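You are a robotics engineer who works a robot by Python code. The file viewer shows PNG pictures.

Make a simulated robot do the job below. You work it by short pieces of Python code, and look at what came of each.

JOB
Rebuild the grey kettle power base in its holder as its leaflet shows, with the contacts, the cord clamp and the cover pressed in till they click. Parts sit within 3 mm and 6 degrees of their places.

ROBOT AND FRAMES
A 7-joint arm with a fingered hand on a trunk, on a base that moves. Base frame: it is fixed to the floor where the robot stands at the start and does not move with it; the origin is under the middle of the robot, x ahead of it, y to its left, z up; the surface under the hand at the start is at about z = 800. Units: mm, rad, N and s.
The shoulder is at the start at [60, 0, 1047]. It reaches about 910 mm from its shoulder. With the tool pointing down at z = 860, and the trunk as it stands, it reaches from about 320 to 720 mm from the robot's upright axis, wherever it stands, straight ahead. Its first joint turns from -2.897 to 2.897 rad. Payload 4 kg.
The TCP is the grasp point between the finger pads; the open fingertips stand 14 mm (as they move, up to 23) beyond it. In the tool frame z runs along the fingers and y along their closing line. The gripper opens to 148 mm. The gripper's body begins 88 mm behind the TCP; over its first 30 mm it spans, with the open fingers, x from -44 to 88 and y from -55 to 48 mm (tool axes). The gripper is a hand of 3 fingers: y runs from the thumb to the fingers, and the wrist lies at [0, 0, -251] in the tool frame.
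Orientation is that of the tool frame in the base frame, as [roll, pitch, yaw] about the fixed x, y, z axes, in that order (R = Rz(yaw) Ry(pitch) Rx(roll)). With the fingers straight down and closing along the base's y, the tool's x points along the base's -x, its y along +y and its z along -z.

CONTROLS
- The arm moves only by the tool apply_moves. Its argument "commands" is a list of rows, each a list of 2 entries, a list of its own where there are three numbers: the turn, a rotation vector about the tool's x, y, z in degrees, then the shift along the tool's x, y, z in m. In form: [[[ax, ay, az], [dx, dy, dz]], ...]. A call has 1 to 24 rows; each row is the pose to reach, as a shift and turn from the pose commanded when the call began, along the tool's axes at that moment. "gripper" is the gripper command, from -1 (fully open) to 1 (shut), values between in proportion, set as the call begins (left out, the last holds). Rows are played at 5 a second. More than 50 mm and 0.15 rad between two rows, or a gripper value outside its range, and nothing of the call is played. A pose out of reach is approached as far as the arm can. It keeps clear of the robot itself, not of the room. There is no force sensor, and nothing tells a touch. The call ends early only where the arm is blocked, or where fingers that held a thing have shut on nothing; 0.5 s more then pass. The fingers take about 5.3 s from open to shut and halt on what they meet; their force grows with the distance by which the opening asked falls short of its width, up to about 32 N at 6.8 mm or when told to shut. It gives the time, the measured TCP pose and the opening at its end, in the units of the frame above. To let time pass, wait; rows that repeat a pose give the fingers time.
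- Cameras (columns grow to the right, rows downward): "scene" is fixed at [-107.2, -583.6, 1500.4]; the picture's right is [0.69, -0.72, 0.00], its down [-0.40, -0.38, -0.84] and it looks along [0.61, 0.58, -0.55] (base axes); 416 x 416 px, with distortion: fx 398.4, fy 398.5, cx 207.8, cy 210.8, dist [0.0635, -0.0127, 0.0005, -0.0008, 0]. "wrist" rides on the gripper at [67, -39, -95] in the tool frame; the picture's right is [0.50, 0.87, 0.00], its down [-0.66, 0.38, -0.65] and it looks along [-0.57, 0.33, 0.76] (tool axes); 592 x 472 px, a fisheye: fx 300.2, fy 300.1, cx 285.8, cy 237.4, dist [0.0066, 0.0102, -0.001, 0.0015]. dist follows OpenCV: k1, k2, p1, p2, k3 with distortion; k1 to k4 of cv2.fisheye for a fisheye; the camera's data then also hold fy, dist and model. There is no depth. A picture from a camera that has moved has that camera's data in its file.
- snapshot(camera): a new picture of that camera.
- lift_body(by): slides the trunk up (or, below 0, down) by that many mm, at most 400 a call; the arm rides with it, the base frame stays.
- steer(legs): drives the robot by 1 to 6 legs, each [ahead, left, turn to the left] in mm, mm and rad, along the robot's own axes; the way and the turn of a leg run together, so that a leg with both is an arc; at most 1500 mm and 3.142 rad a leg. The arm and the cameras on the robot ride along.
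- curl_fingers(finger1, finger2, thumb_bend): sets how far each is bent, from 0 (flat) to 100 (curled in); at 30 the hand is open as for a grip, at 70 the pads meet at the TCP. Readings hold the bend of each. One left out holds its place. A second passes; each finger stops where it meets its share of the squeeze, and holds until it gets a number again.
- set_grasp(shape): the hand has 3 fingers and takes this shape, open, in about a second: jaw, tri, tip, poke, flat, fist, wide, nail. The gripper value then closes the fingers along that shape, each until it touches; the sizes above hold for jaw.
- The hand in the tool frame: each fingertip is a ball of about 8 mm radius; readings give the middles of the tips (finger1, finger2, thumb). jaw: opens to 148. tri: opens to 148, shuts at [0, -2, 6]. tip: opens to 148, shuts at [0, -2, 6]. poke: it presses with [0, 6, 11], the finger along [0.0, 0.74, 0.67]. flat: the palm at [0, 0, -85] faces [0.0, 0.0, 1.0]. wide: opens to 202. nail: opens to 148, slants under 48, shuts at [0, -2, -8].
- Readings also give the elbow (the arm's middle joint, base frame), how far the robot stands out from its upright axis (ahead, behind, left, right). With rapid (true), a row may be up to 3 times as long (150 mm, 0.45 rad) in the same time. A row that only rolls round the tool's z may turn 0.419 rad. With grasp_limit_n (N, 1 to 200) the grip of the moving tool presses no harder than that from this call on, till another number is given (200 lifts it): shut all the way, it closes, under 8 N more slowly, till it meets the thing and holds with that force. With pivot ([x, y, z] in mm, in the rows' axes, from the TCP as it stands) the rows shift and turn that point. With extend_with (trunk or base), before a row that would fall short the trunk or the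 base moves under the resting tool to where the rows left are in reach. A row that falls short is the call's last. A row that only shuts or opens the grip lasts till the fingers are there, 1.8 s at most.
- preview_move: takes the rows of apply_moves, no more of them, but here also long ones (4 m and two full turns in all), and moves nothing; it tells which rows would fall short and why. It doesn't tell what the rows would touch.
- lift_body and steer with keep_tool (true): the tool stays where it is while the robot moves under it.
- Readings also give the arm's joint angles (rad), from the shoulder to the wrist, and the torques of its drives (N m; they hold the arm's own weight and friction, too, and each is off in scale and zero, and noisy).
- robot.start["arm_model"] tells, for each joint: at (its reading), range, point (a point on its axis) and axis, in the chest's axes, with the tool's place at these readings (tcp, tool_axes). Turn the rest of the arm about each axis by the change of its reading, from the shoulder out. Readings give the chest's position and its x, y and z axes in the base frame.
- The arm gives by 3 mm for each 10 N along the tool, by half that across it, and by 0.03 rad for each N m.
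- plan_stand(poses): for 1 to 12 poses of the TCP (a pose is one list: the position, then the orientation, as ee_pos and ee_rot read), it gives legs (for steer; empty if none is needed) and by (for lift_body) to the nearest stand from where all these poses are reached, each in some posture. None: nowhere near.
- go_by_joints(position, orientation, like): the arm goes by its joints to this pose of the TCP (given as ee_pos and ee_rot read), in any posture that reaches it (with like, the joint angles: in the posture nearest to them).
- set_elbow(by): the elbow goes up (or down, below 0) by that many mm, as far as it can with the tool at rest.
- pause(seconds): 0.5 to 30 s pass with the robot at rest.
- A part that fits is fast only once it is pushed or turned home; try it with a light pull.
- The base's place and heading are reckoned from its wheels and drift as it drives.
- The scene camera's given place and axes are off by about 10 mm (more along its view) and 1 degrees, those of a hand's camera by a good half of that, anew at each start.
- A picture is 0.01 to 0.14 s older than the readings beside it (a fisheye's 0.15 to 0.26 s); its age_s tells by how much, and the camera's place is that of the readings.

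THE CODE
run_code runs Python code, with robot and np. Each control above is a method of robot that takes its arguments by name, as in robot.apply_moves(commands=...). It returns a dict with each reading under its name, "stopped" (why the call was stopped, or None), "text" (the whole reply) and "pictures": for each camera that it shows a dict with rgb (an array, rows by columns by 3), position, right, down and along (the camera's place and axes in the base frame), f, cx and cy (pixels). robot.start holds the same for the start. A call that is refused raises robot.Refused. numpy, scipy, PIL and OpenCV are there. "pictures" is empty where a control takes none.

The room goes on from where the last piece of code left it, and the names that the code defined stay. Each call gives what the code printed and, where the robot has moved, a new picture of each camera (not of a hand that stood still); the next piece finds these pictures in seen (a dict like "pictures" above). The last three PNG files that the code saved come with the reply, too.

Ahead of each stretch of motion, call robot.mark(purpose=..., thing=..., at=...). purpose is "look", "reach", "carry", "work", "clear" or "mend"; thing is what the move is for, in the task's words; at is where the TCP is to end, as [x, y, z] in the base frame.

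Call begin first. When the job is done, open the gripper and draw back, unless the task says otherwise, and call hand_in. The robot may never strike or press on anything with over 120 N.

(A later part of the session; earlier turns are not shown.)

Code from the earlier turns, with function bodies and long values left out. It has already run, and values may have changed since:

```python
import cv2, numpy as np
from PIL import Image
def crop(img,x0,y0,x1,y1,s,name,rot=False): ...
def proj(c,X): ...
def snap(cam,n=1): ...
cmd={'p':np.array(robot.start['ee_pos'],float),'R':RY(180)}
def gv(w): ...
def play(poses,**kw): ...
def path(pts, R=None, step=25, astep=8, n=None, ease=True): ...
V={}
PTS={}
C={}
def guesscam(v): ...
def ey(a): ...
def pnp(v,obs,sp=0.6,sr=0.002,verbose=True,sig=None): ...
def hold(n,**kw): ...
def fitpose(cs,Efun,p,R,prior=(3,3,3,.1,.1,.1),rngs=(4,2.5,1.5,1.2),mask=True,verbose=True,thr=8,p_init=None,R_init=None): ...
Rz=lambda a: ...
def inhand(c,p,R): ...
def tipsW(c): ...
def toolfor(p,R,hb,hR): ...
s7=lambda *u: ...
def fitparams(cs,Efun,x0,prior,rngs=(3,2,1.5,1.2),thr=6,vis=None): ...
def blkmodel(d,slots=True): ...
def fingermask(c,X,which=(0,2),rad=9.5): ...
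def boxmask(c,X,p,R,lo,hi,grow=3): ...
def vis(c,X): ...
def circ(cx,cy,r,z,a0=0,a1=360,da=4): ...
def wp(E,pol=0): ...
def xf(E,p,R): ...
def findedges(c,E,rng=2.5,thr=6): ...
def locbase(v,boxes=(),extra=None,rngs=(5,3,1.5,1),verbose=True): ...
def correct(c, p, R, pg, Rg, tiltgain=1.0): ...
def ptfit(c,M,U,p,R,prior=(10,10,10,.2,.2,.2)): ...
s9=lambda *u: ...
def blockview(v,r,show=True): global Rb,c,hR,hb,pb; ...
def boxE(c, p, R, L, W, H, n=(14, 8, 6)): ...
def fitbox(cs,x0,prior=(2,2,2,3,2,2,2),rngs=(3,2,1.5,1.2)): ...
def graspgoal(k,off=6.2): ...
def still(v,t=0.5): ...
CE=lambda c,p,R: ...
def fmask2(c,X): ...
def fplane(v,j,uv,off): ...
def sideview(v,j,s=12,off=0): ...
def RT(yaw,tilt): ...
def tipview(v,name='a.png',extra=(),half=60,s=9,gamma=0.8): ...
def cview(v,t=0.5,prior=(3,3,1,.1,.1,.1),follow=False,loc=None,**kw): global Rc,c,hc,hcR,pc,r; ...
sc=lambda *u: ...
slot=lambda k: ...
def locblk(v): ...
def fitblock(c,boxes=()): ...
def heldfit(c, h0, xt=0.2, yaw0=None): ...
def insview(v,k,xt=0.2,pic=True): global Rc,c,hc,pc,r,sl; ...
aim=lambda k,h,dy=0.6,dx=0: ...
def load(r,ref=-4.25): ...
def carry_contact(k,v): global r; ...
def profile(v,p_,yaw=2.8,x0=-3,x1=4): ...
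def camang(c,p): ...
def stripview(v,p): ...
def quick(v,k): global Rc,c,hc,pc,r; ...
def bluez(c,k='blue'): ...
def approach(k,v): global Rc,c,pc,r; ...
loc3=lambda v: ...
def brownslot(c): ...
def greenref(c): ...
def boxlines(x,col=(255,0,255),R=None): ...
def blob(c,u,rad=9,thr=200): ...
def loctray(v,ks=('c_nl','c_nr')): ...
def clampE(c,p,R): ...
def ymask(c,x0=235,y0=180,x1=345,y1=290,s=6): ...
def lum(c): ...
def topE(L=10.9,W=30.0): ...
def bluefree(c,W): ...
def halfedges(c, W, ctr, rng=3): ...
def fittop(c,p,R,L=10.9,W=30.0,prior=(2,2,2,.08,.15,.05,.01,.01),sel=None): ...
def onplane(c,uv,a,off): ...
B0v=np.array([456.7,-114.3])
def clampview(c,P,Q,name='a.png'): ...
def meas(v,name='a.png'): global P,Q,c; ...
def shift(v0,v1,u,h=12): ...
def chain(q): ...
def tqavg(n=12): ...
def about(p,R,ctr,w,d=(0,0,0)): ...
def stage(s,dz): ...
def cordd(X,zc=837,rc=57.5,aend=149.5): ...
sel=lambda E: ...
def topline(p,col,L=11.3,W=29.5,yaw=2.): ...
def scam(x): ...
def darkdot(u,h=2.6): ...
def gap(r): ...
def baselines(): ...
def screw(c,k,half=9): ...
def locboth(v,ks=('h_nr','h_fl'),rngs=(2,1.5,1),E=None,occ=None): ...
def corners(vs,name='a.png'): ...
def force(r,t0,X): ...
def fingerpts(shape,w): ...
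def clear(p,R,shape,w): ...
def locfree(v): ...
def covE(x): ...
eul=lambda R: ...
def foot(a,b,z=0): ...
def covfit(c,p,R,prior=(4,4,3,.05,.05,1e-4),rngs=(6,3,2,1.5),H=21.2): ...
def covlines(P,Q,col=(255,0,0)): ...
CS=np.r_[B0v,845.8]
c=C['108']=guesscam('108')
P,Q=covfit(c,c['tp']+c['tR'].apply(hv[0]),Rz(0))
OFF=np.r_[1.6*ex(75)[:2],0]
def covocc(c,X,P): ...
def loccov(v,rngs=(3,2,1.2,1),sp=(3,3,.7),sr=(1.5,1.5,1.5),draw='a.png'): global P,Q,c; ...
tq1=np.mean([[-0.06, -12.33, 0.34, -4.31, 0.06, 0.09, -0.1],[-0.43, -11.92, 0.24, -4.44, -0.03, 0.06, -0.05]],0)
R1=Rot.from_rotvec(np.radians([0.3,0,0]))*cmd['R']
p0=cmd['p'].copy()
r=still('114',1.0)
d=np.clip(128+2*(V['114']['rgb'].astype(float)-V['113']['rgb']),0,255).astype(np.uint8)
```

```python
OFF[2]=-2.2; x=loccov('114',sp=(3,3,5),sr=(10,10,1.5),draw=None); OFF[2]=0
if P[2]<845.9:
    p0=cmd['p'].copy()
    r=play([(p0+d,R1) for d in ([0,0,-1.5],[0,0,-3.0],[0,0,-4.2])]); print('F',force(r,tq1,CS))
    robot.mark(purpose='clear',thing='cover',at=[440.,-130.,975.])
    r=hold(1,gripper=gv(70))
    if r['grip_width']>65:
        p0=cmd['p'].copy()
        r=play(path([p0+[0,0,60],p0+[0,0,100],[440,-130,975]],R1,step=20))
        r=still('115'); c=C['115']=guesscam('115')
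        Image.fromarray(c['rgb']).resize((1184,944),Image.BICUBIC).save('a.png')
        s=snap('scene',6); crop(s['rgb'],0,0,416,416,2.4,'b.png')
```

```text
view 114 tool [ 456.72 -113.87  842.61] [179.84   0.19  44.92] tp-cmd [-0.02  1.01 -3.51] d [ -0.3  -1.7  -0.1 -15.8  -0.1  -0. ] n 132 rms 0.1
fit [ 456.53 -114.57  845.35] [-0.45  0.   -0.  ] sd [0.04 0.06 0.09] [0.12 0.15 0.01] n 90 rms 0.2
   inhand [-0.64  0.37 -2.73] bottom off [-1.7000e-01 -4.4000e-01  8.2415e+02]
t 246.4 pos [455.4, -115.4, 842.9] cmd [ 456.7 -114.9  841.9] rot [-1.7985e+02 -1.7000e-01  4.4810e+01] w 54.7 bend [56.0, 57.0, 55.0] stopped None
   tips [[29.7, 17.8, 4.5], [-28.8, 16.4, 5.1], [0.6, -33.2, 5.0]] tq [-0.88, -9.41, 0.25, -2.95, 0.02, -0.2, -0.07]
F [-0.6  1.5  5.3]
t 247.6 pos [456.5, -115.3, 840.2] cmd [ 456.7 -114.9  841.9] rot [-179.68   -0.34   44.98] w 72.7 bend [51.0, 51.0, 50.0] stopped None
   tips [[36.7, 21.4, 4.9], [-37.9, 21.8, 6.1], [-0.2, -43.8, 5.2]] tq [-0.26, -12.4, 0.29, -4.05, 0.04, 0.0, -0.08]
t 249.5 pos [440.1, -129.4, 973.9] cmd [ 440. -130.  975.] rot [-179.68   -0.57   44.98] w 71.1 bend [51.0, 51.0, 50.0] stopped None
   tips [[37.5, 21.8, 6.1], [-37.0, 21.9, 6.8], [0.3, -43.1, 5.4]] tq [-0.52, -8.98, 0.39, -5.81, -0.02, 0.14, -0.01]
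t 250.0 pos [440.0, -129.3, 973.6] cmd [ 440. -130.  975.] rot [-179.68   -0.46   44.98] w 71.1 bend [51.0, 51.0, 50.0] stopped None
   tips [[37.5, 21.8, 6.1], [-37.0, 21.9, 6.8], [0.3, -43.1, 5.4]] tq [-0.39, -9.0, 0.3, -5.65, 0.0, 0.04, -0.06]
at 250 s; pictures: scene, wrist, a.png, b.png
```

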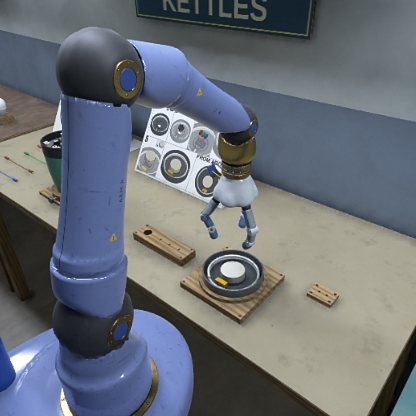

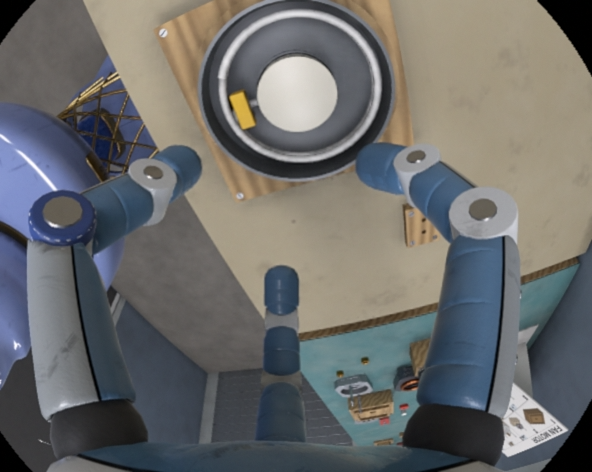

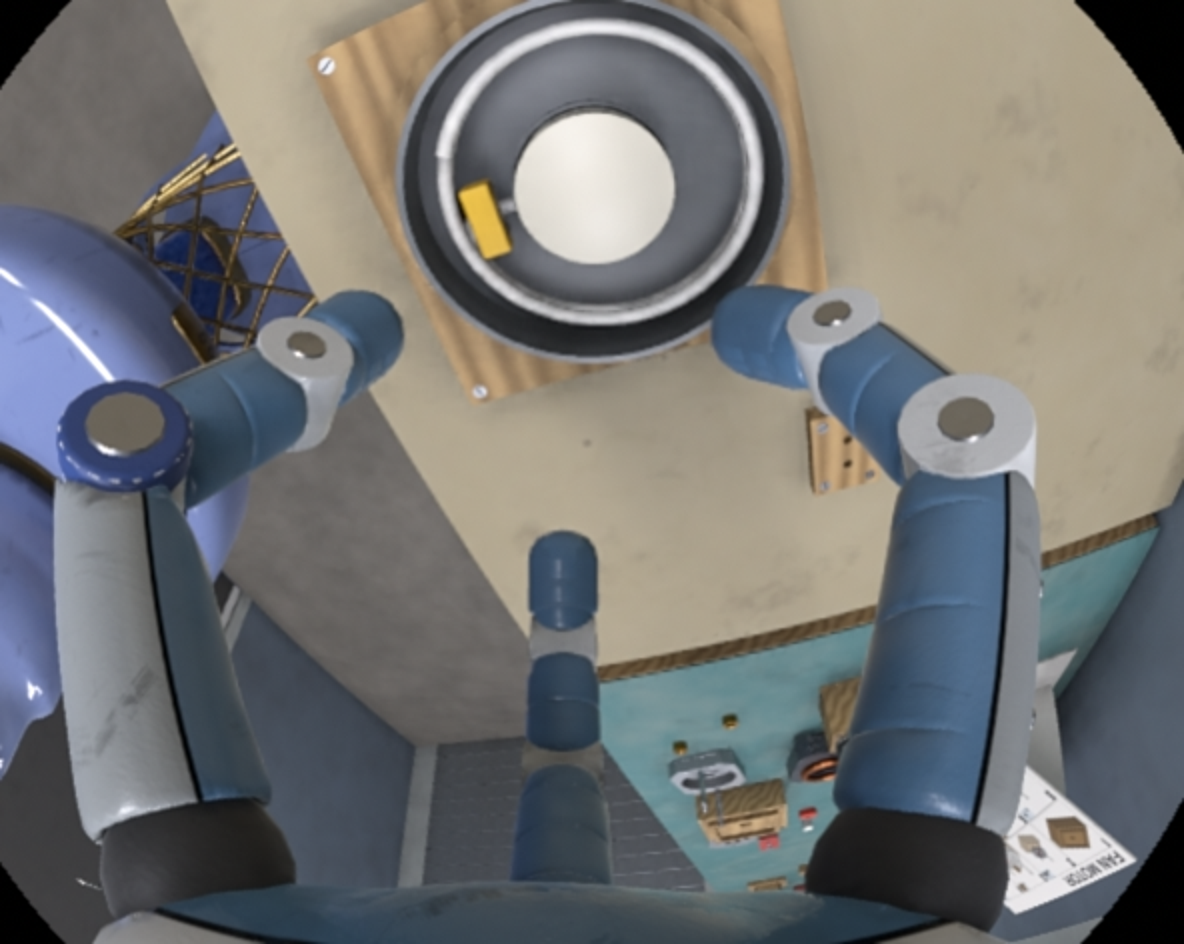

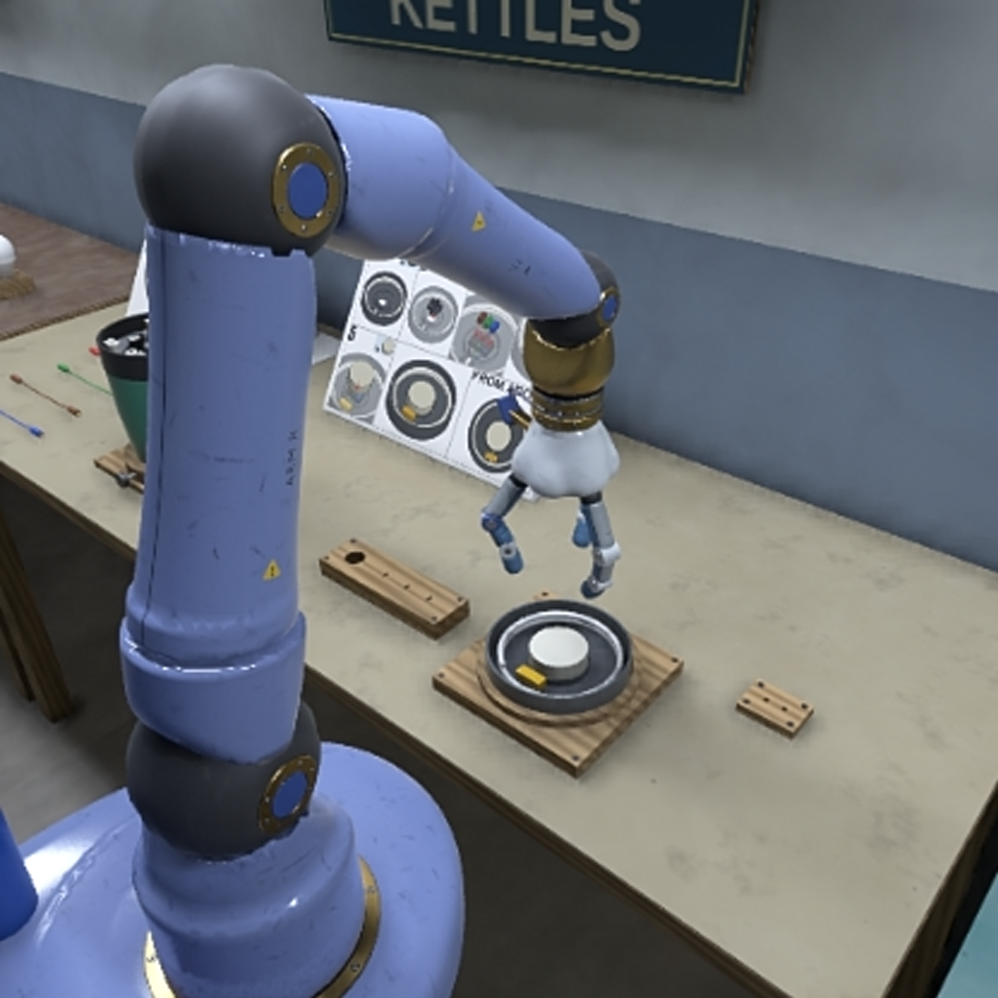

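```python
C['115']=guesscam('115')
obs={k:blob(C['115'],proj(C['115'],PTS[k]),9,175) for k in ('h_nl','h_nr')}
pnp('115',obs,sp=1.5); c=C['115']
xb=fitparams([c],lambda x:np.c_[circ(x[0],x[1],71,x[2],0,360,2),np.ones(180)],[456.7,-114.3,847.1],(3,3,3))
P,Q=fitpose(lum(c),circ(0,0,29.57,0,0,360,4),np.r_[B0v,845.4],Rz(0),prior=(3,3,3,.05,.05,1e-4))
fittop(c,np.array([412.6,-116.6,838.6]),Rz(1.4),L=11.3,W=29.5,prior=(2,2,.01,.001,.001,.1,.01,.01))
s0=robot.start['pictures']['scene']['rgb']
big=lambda im:cv2.resize(im[235:330,170:300],None,fx=4.5,fy=4.5,interpolation=cv2.INTER_CUBIC)
Image.fromarray(np.hstack([big(s0),big(s['rgb'])])).save('a.png')
Image.fromarray(cv2.resize(np.hstack([s0,s['rgb']]),None,fx=1.5,fy=1.5,interpolation=cv2.INTER_CUBIC)).save('b.png')
```

```text
view 115 tool [ 440.36 -128.55  973.54] [-179.62   -0.5    45.03] tp-cmd [ 0.36  1.45 -1.46] d [ 0.5  0.7 -0.1  0.8 -0.1  1.4] {'h_nl': 0.07, 'h_nr': 0.1}
params [ 456.27 -113.56  846.96] rms 0.1 154
fit [ 456.22 -113.42  845.97] [0.26 0.22 0.  ] sd [0.06 0.08 0.37] [0.65 0.66 0.01] n 90 rms 0.14
top [ 411.88 -115.78  838.6 ] [-0.01  0.01  1.7 ] LW 11.31 29.5 sd [0.03 0.03 0.01] [0.06 0.06 0.18] 98 rms 0.22
at 250 s; pictures: a.png, b.png
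```

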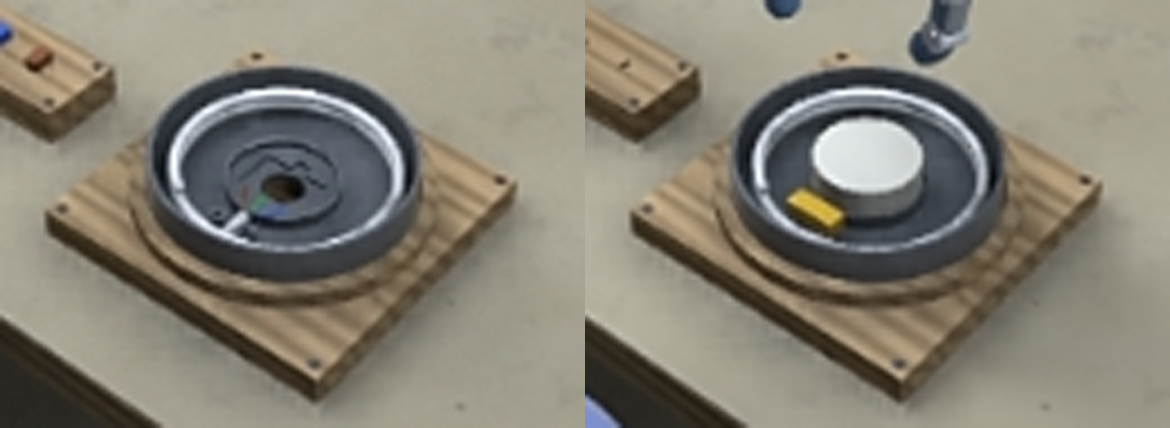

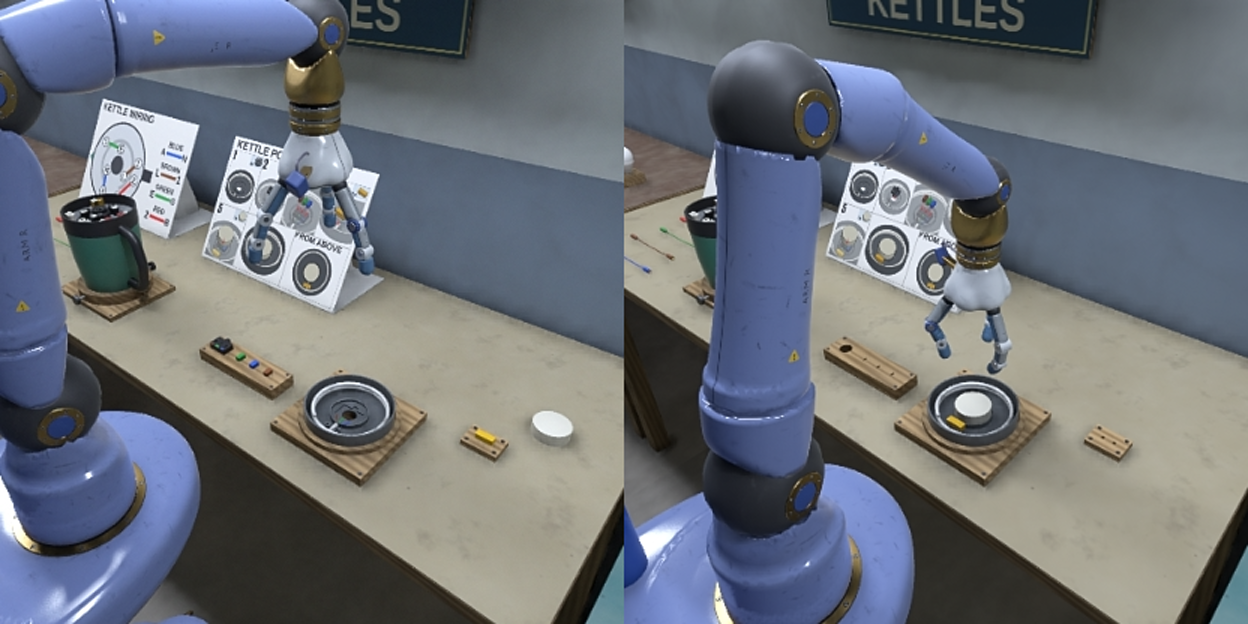

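Request:
hand_in()

```text
Handed in.
```

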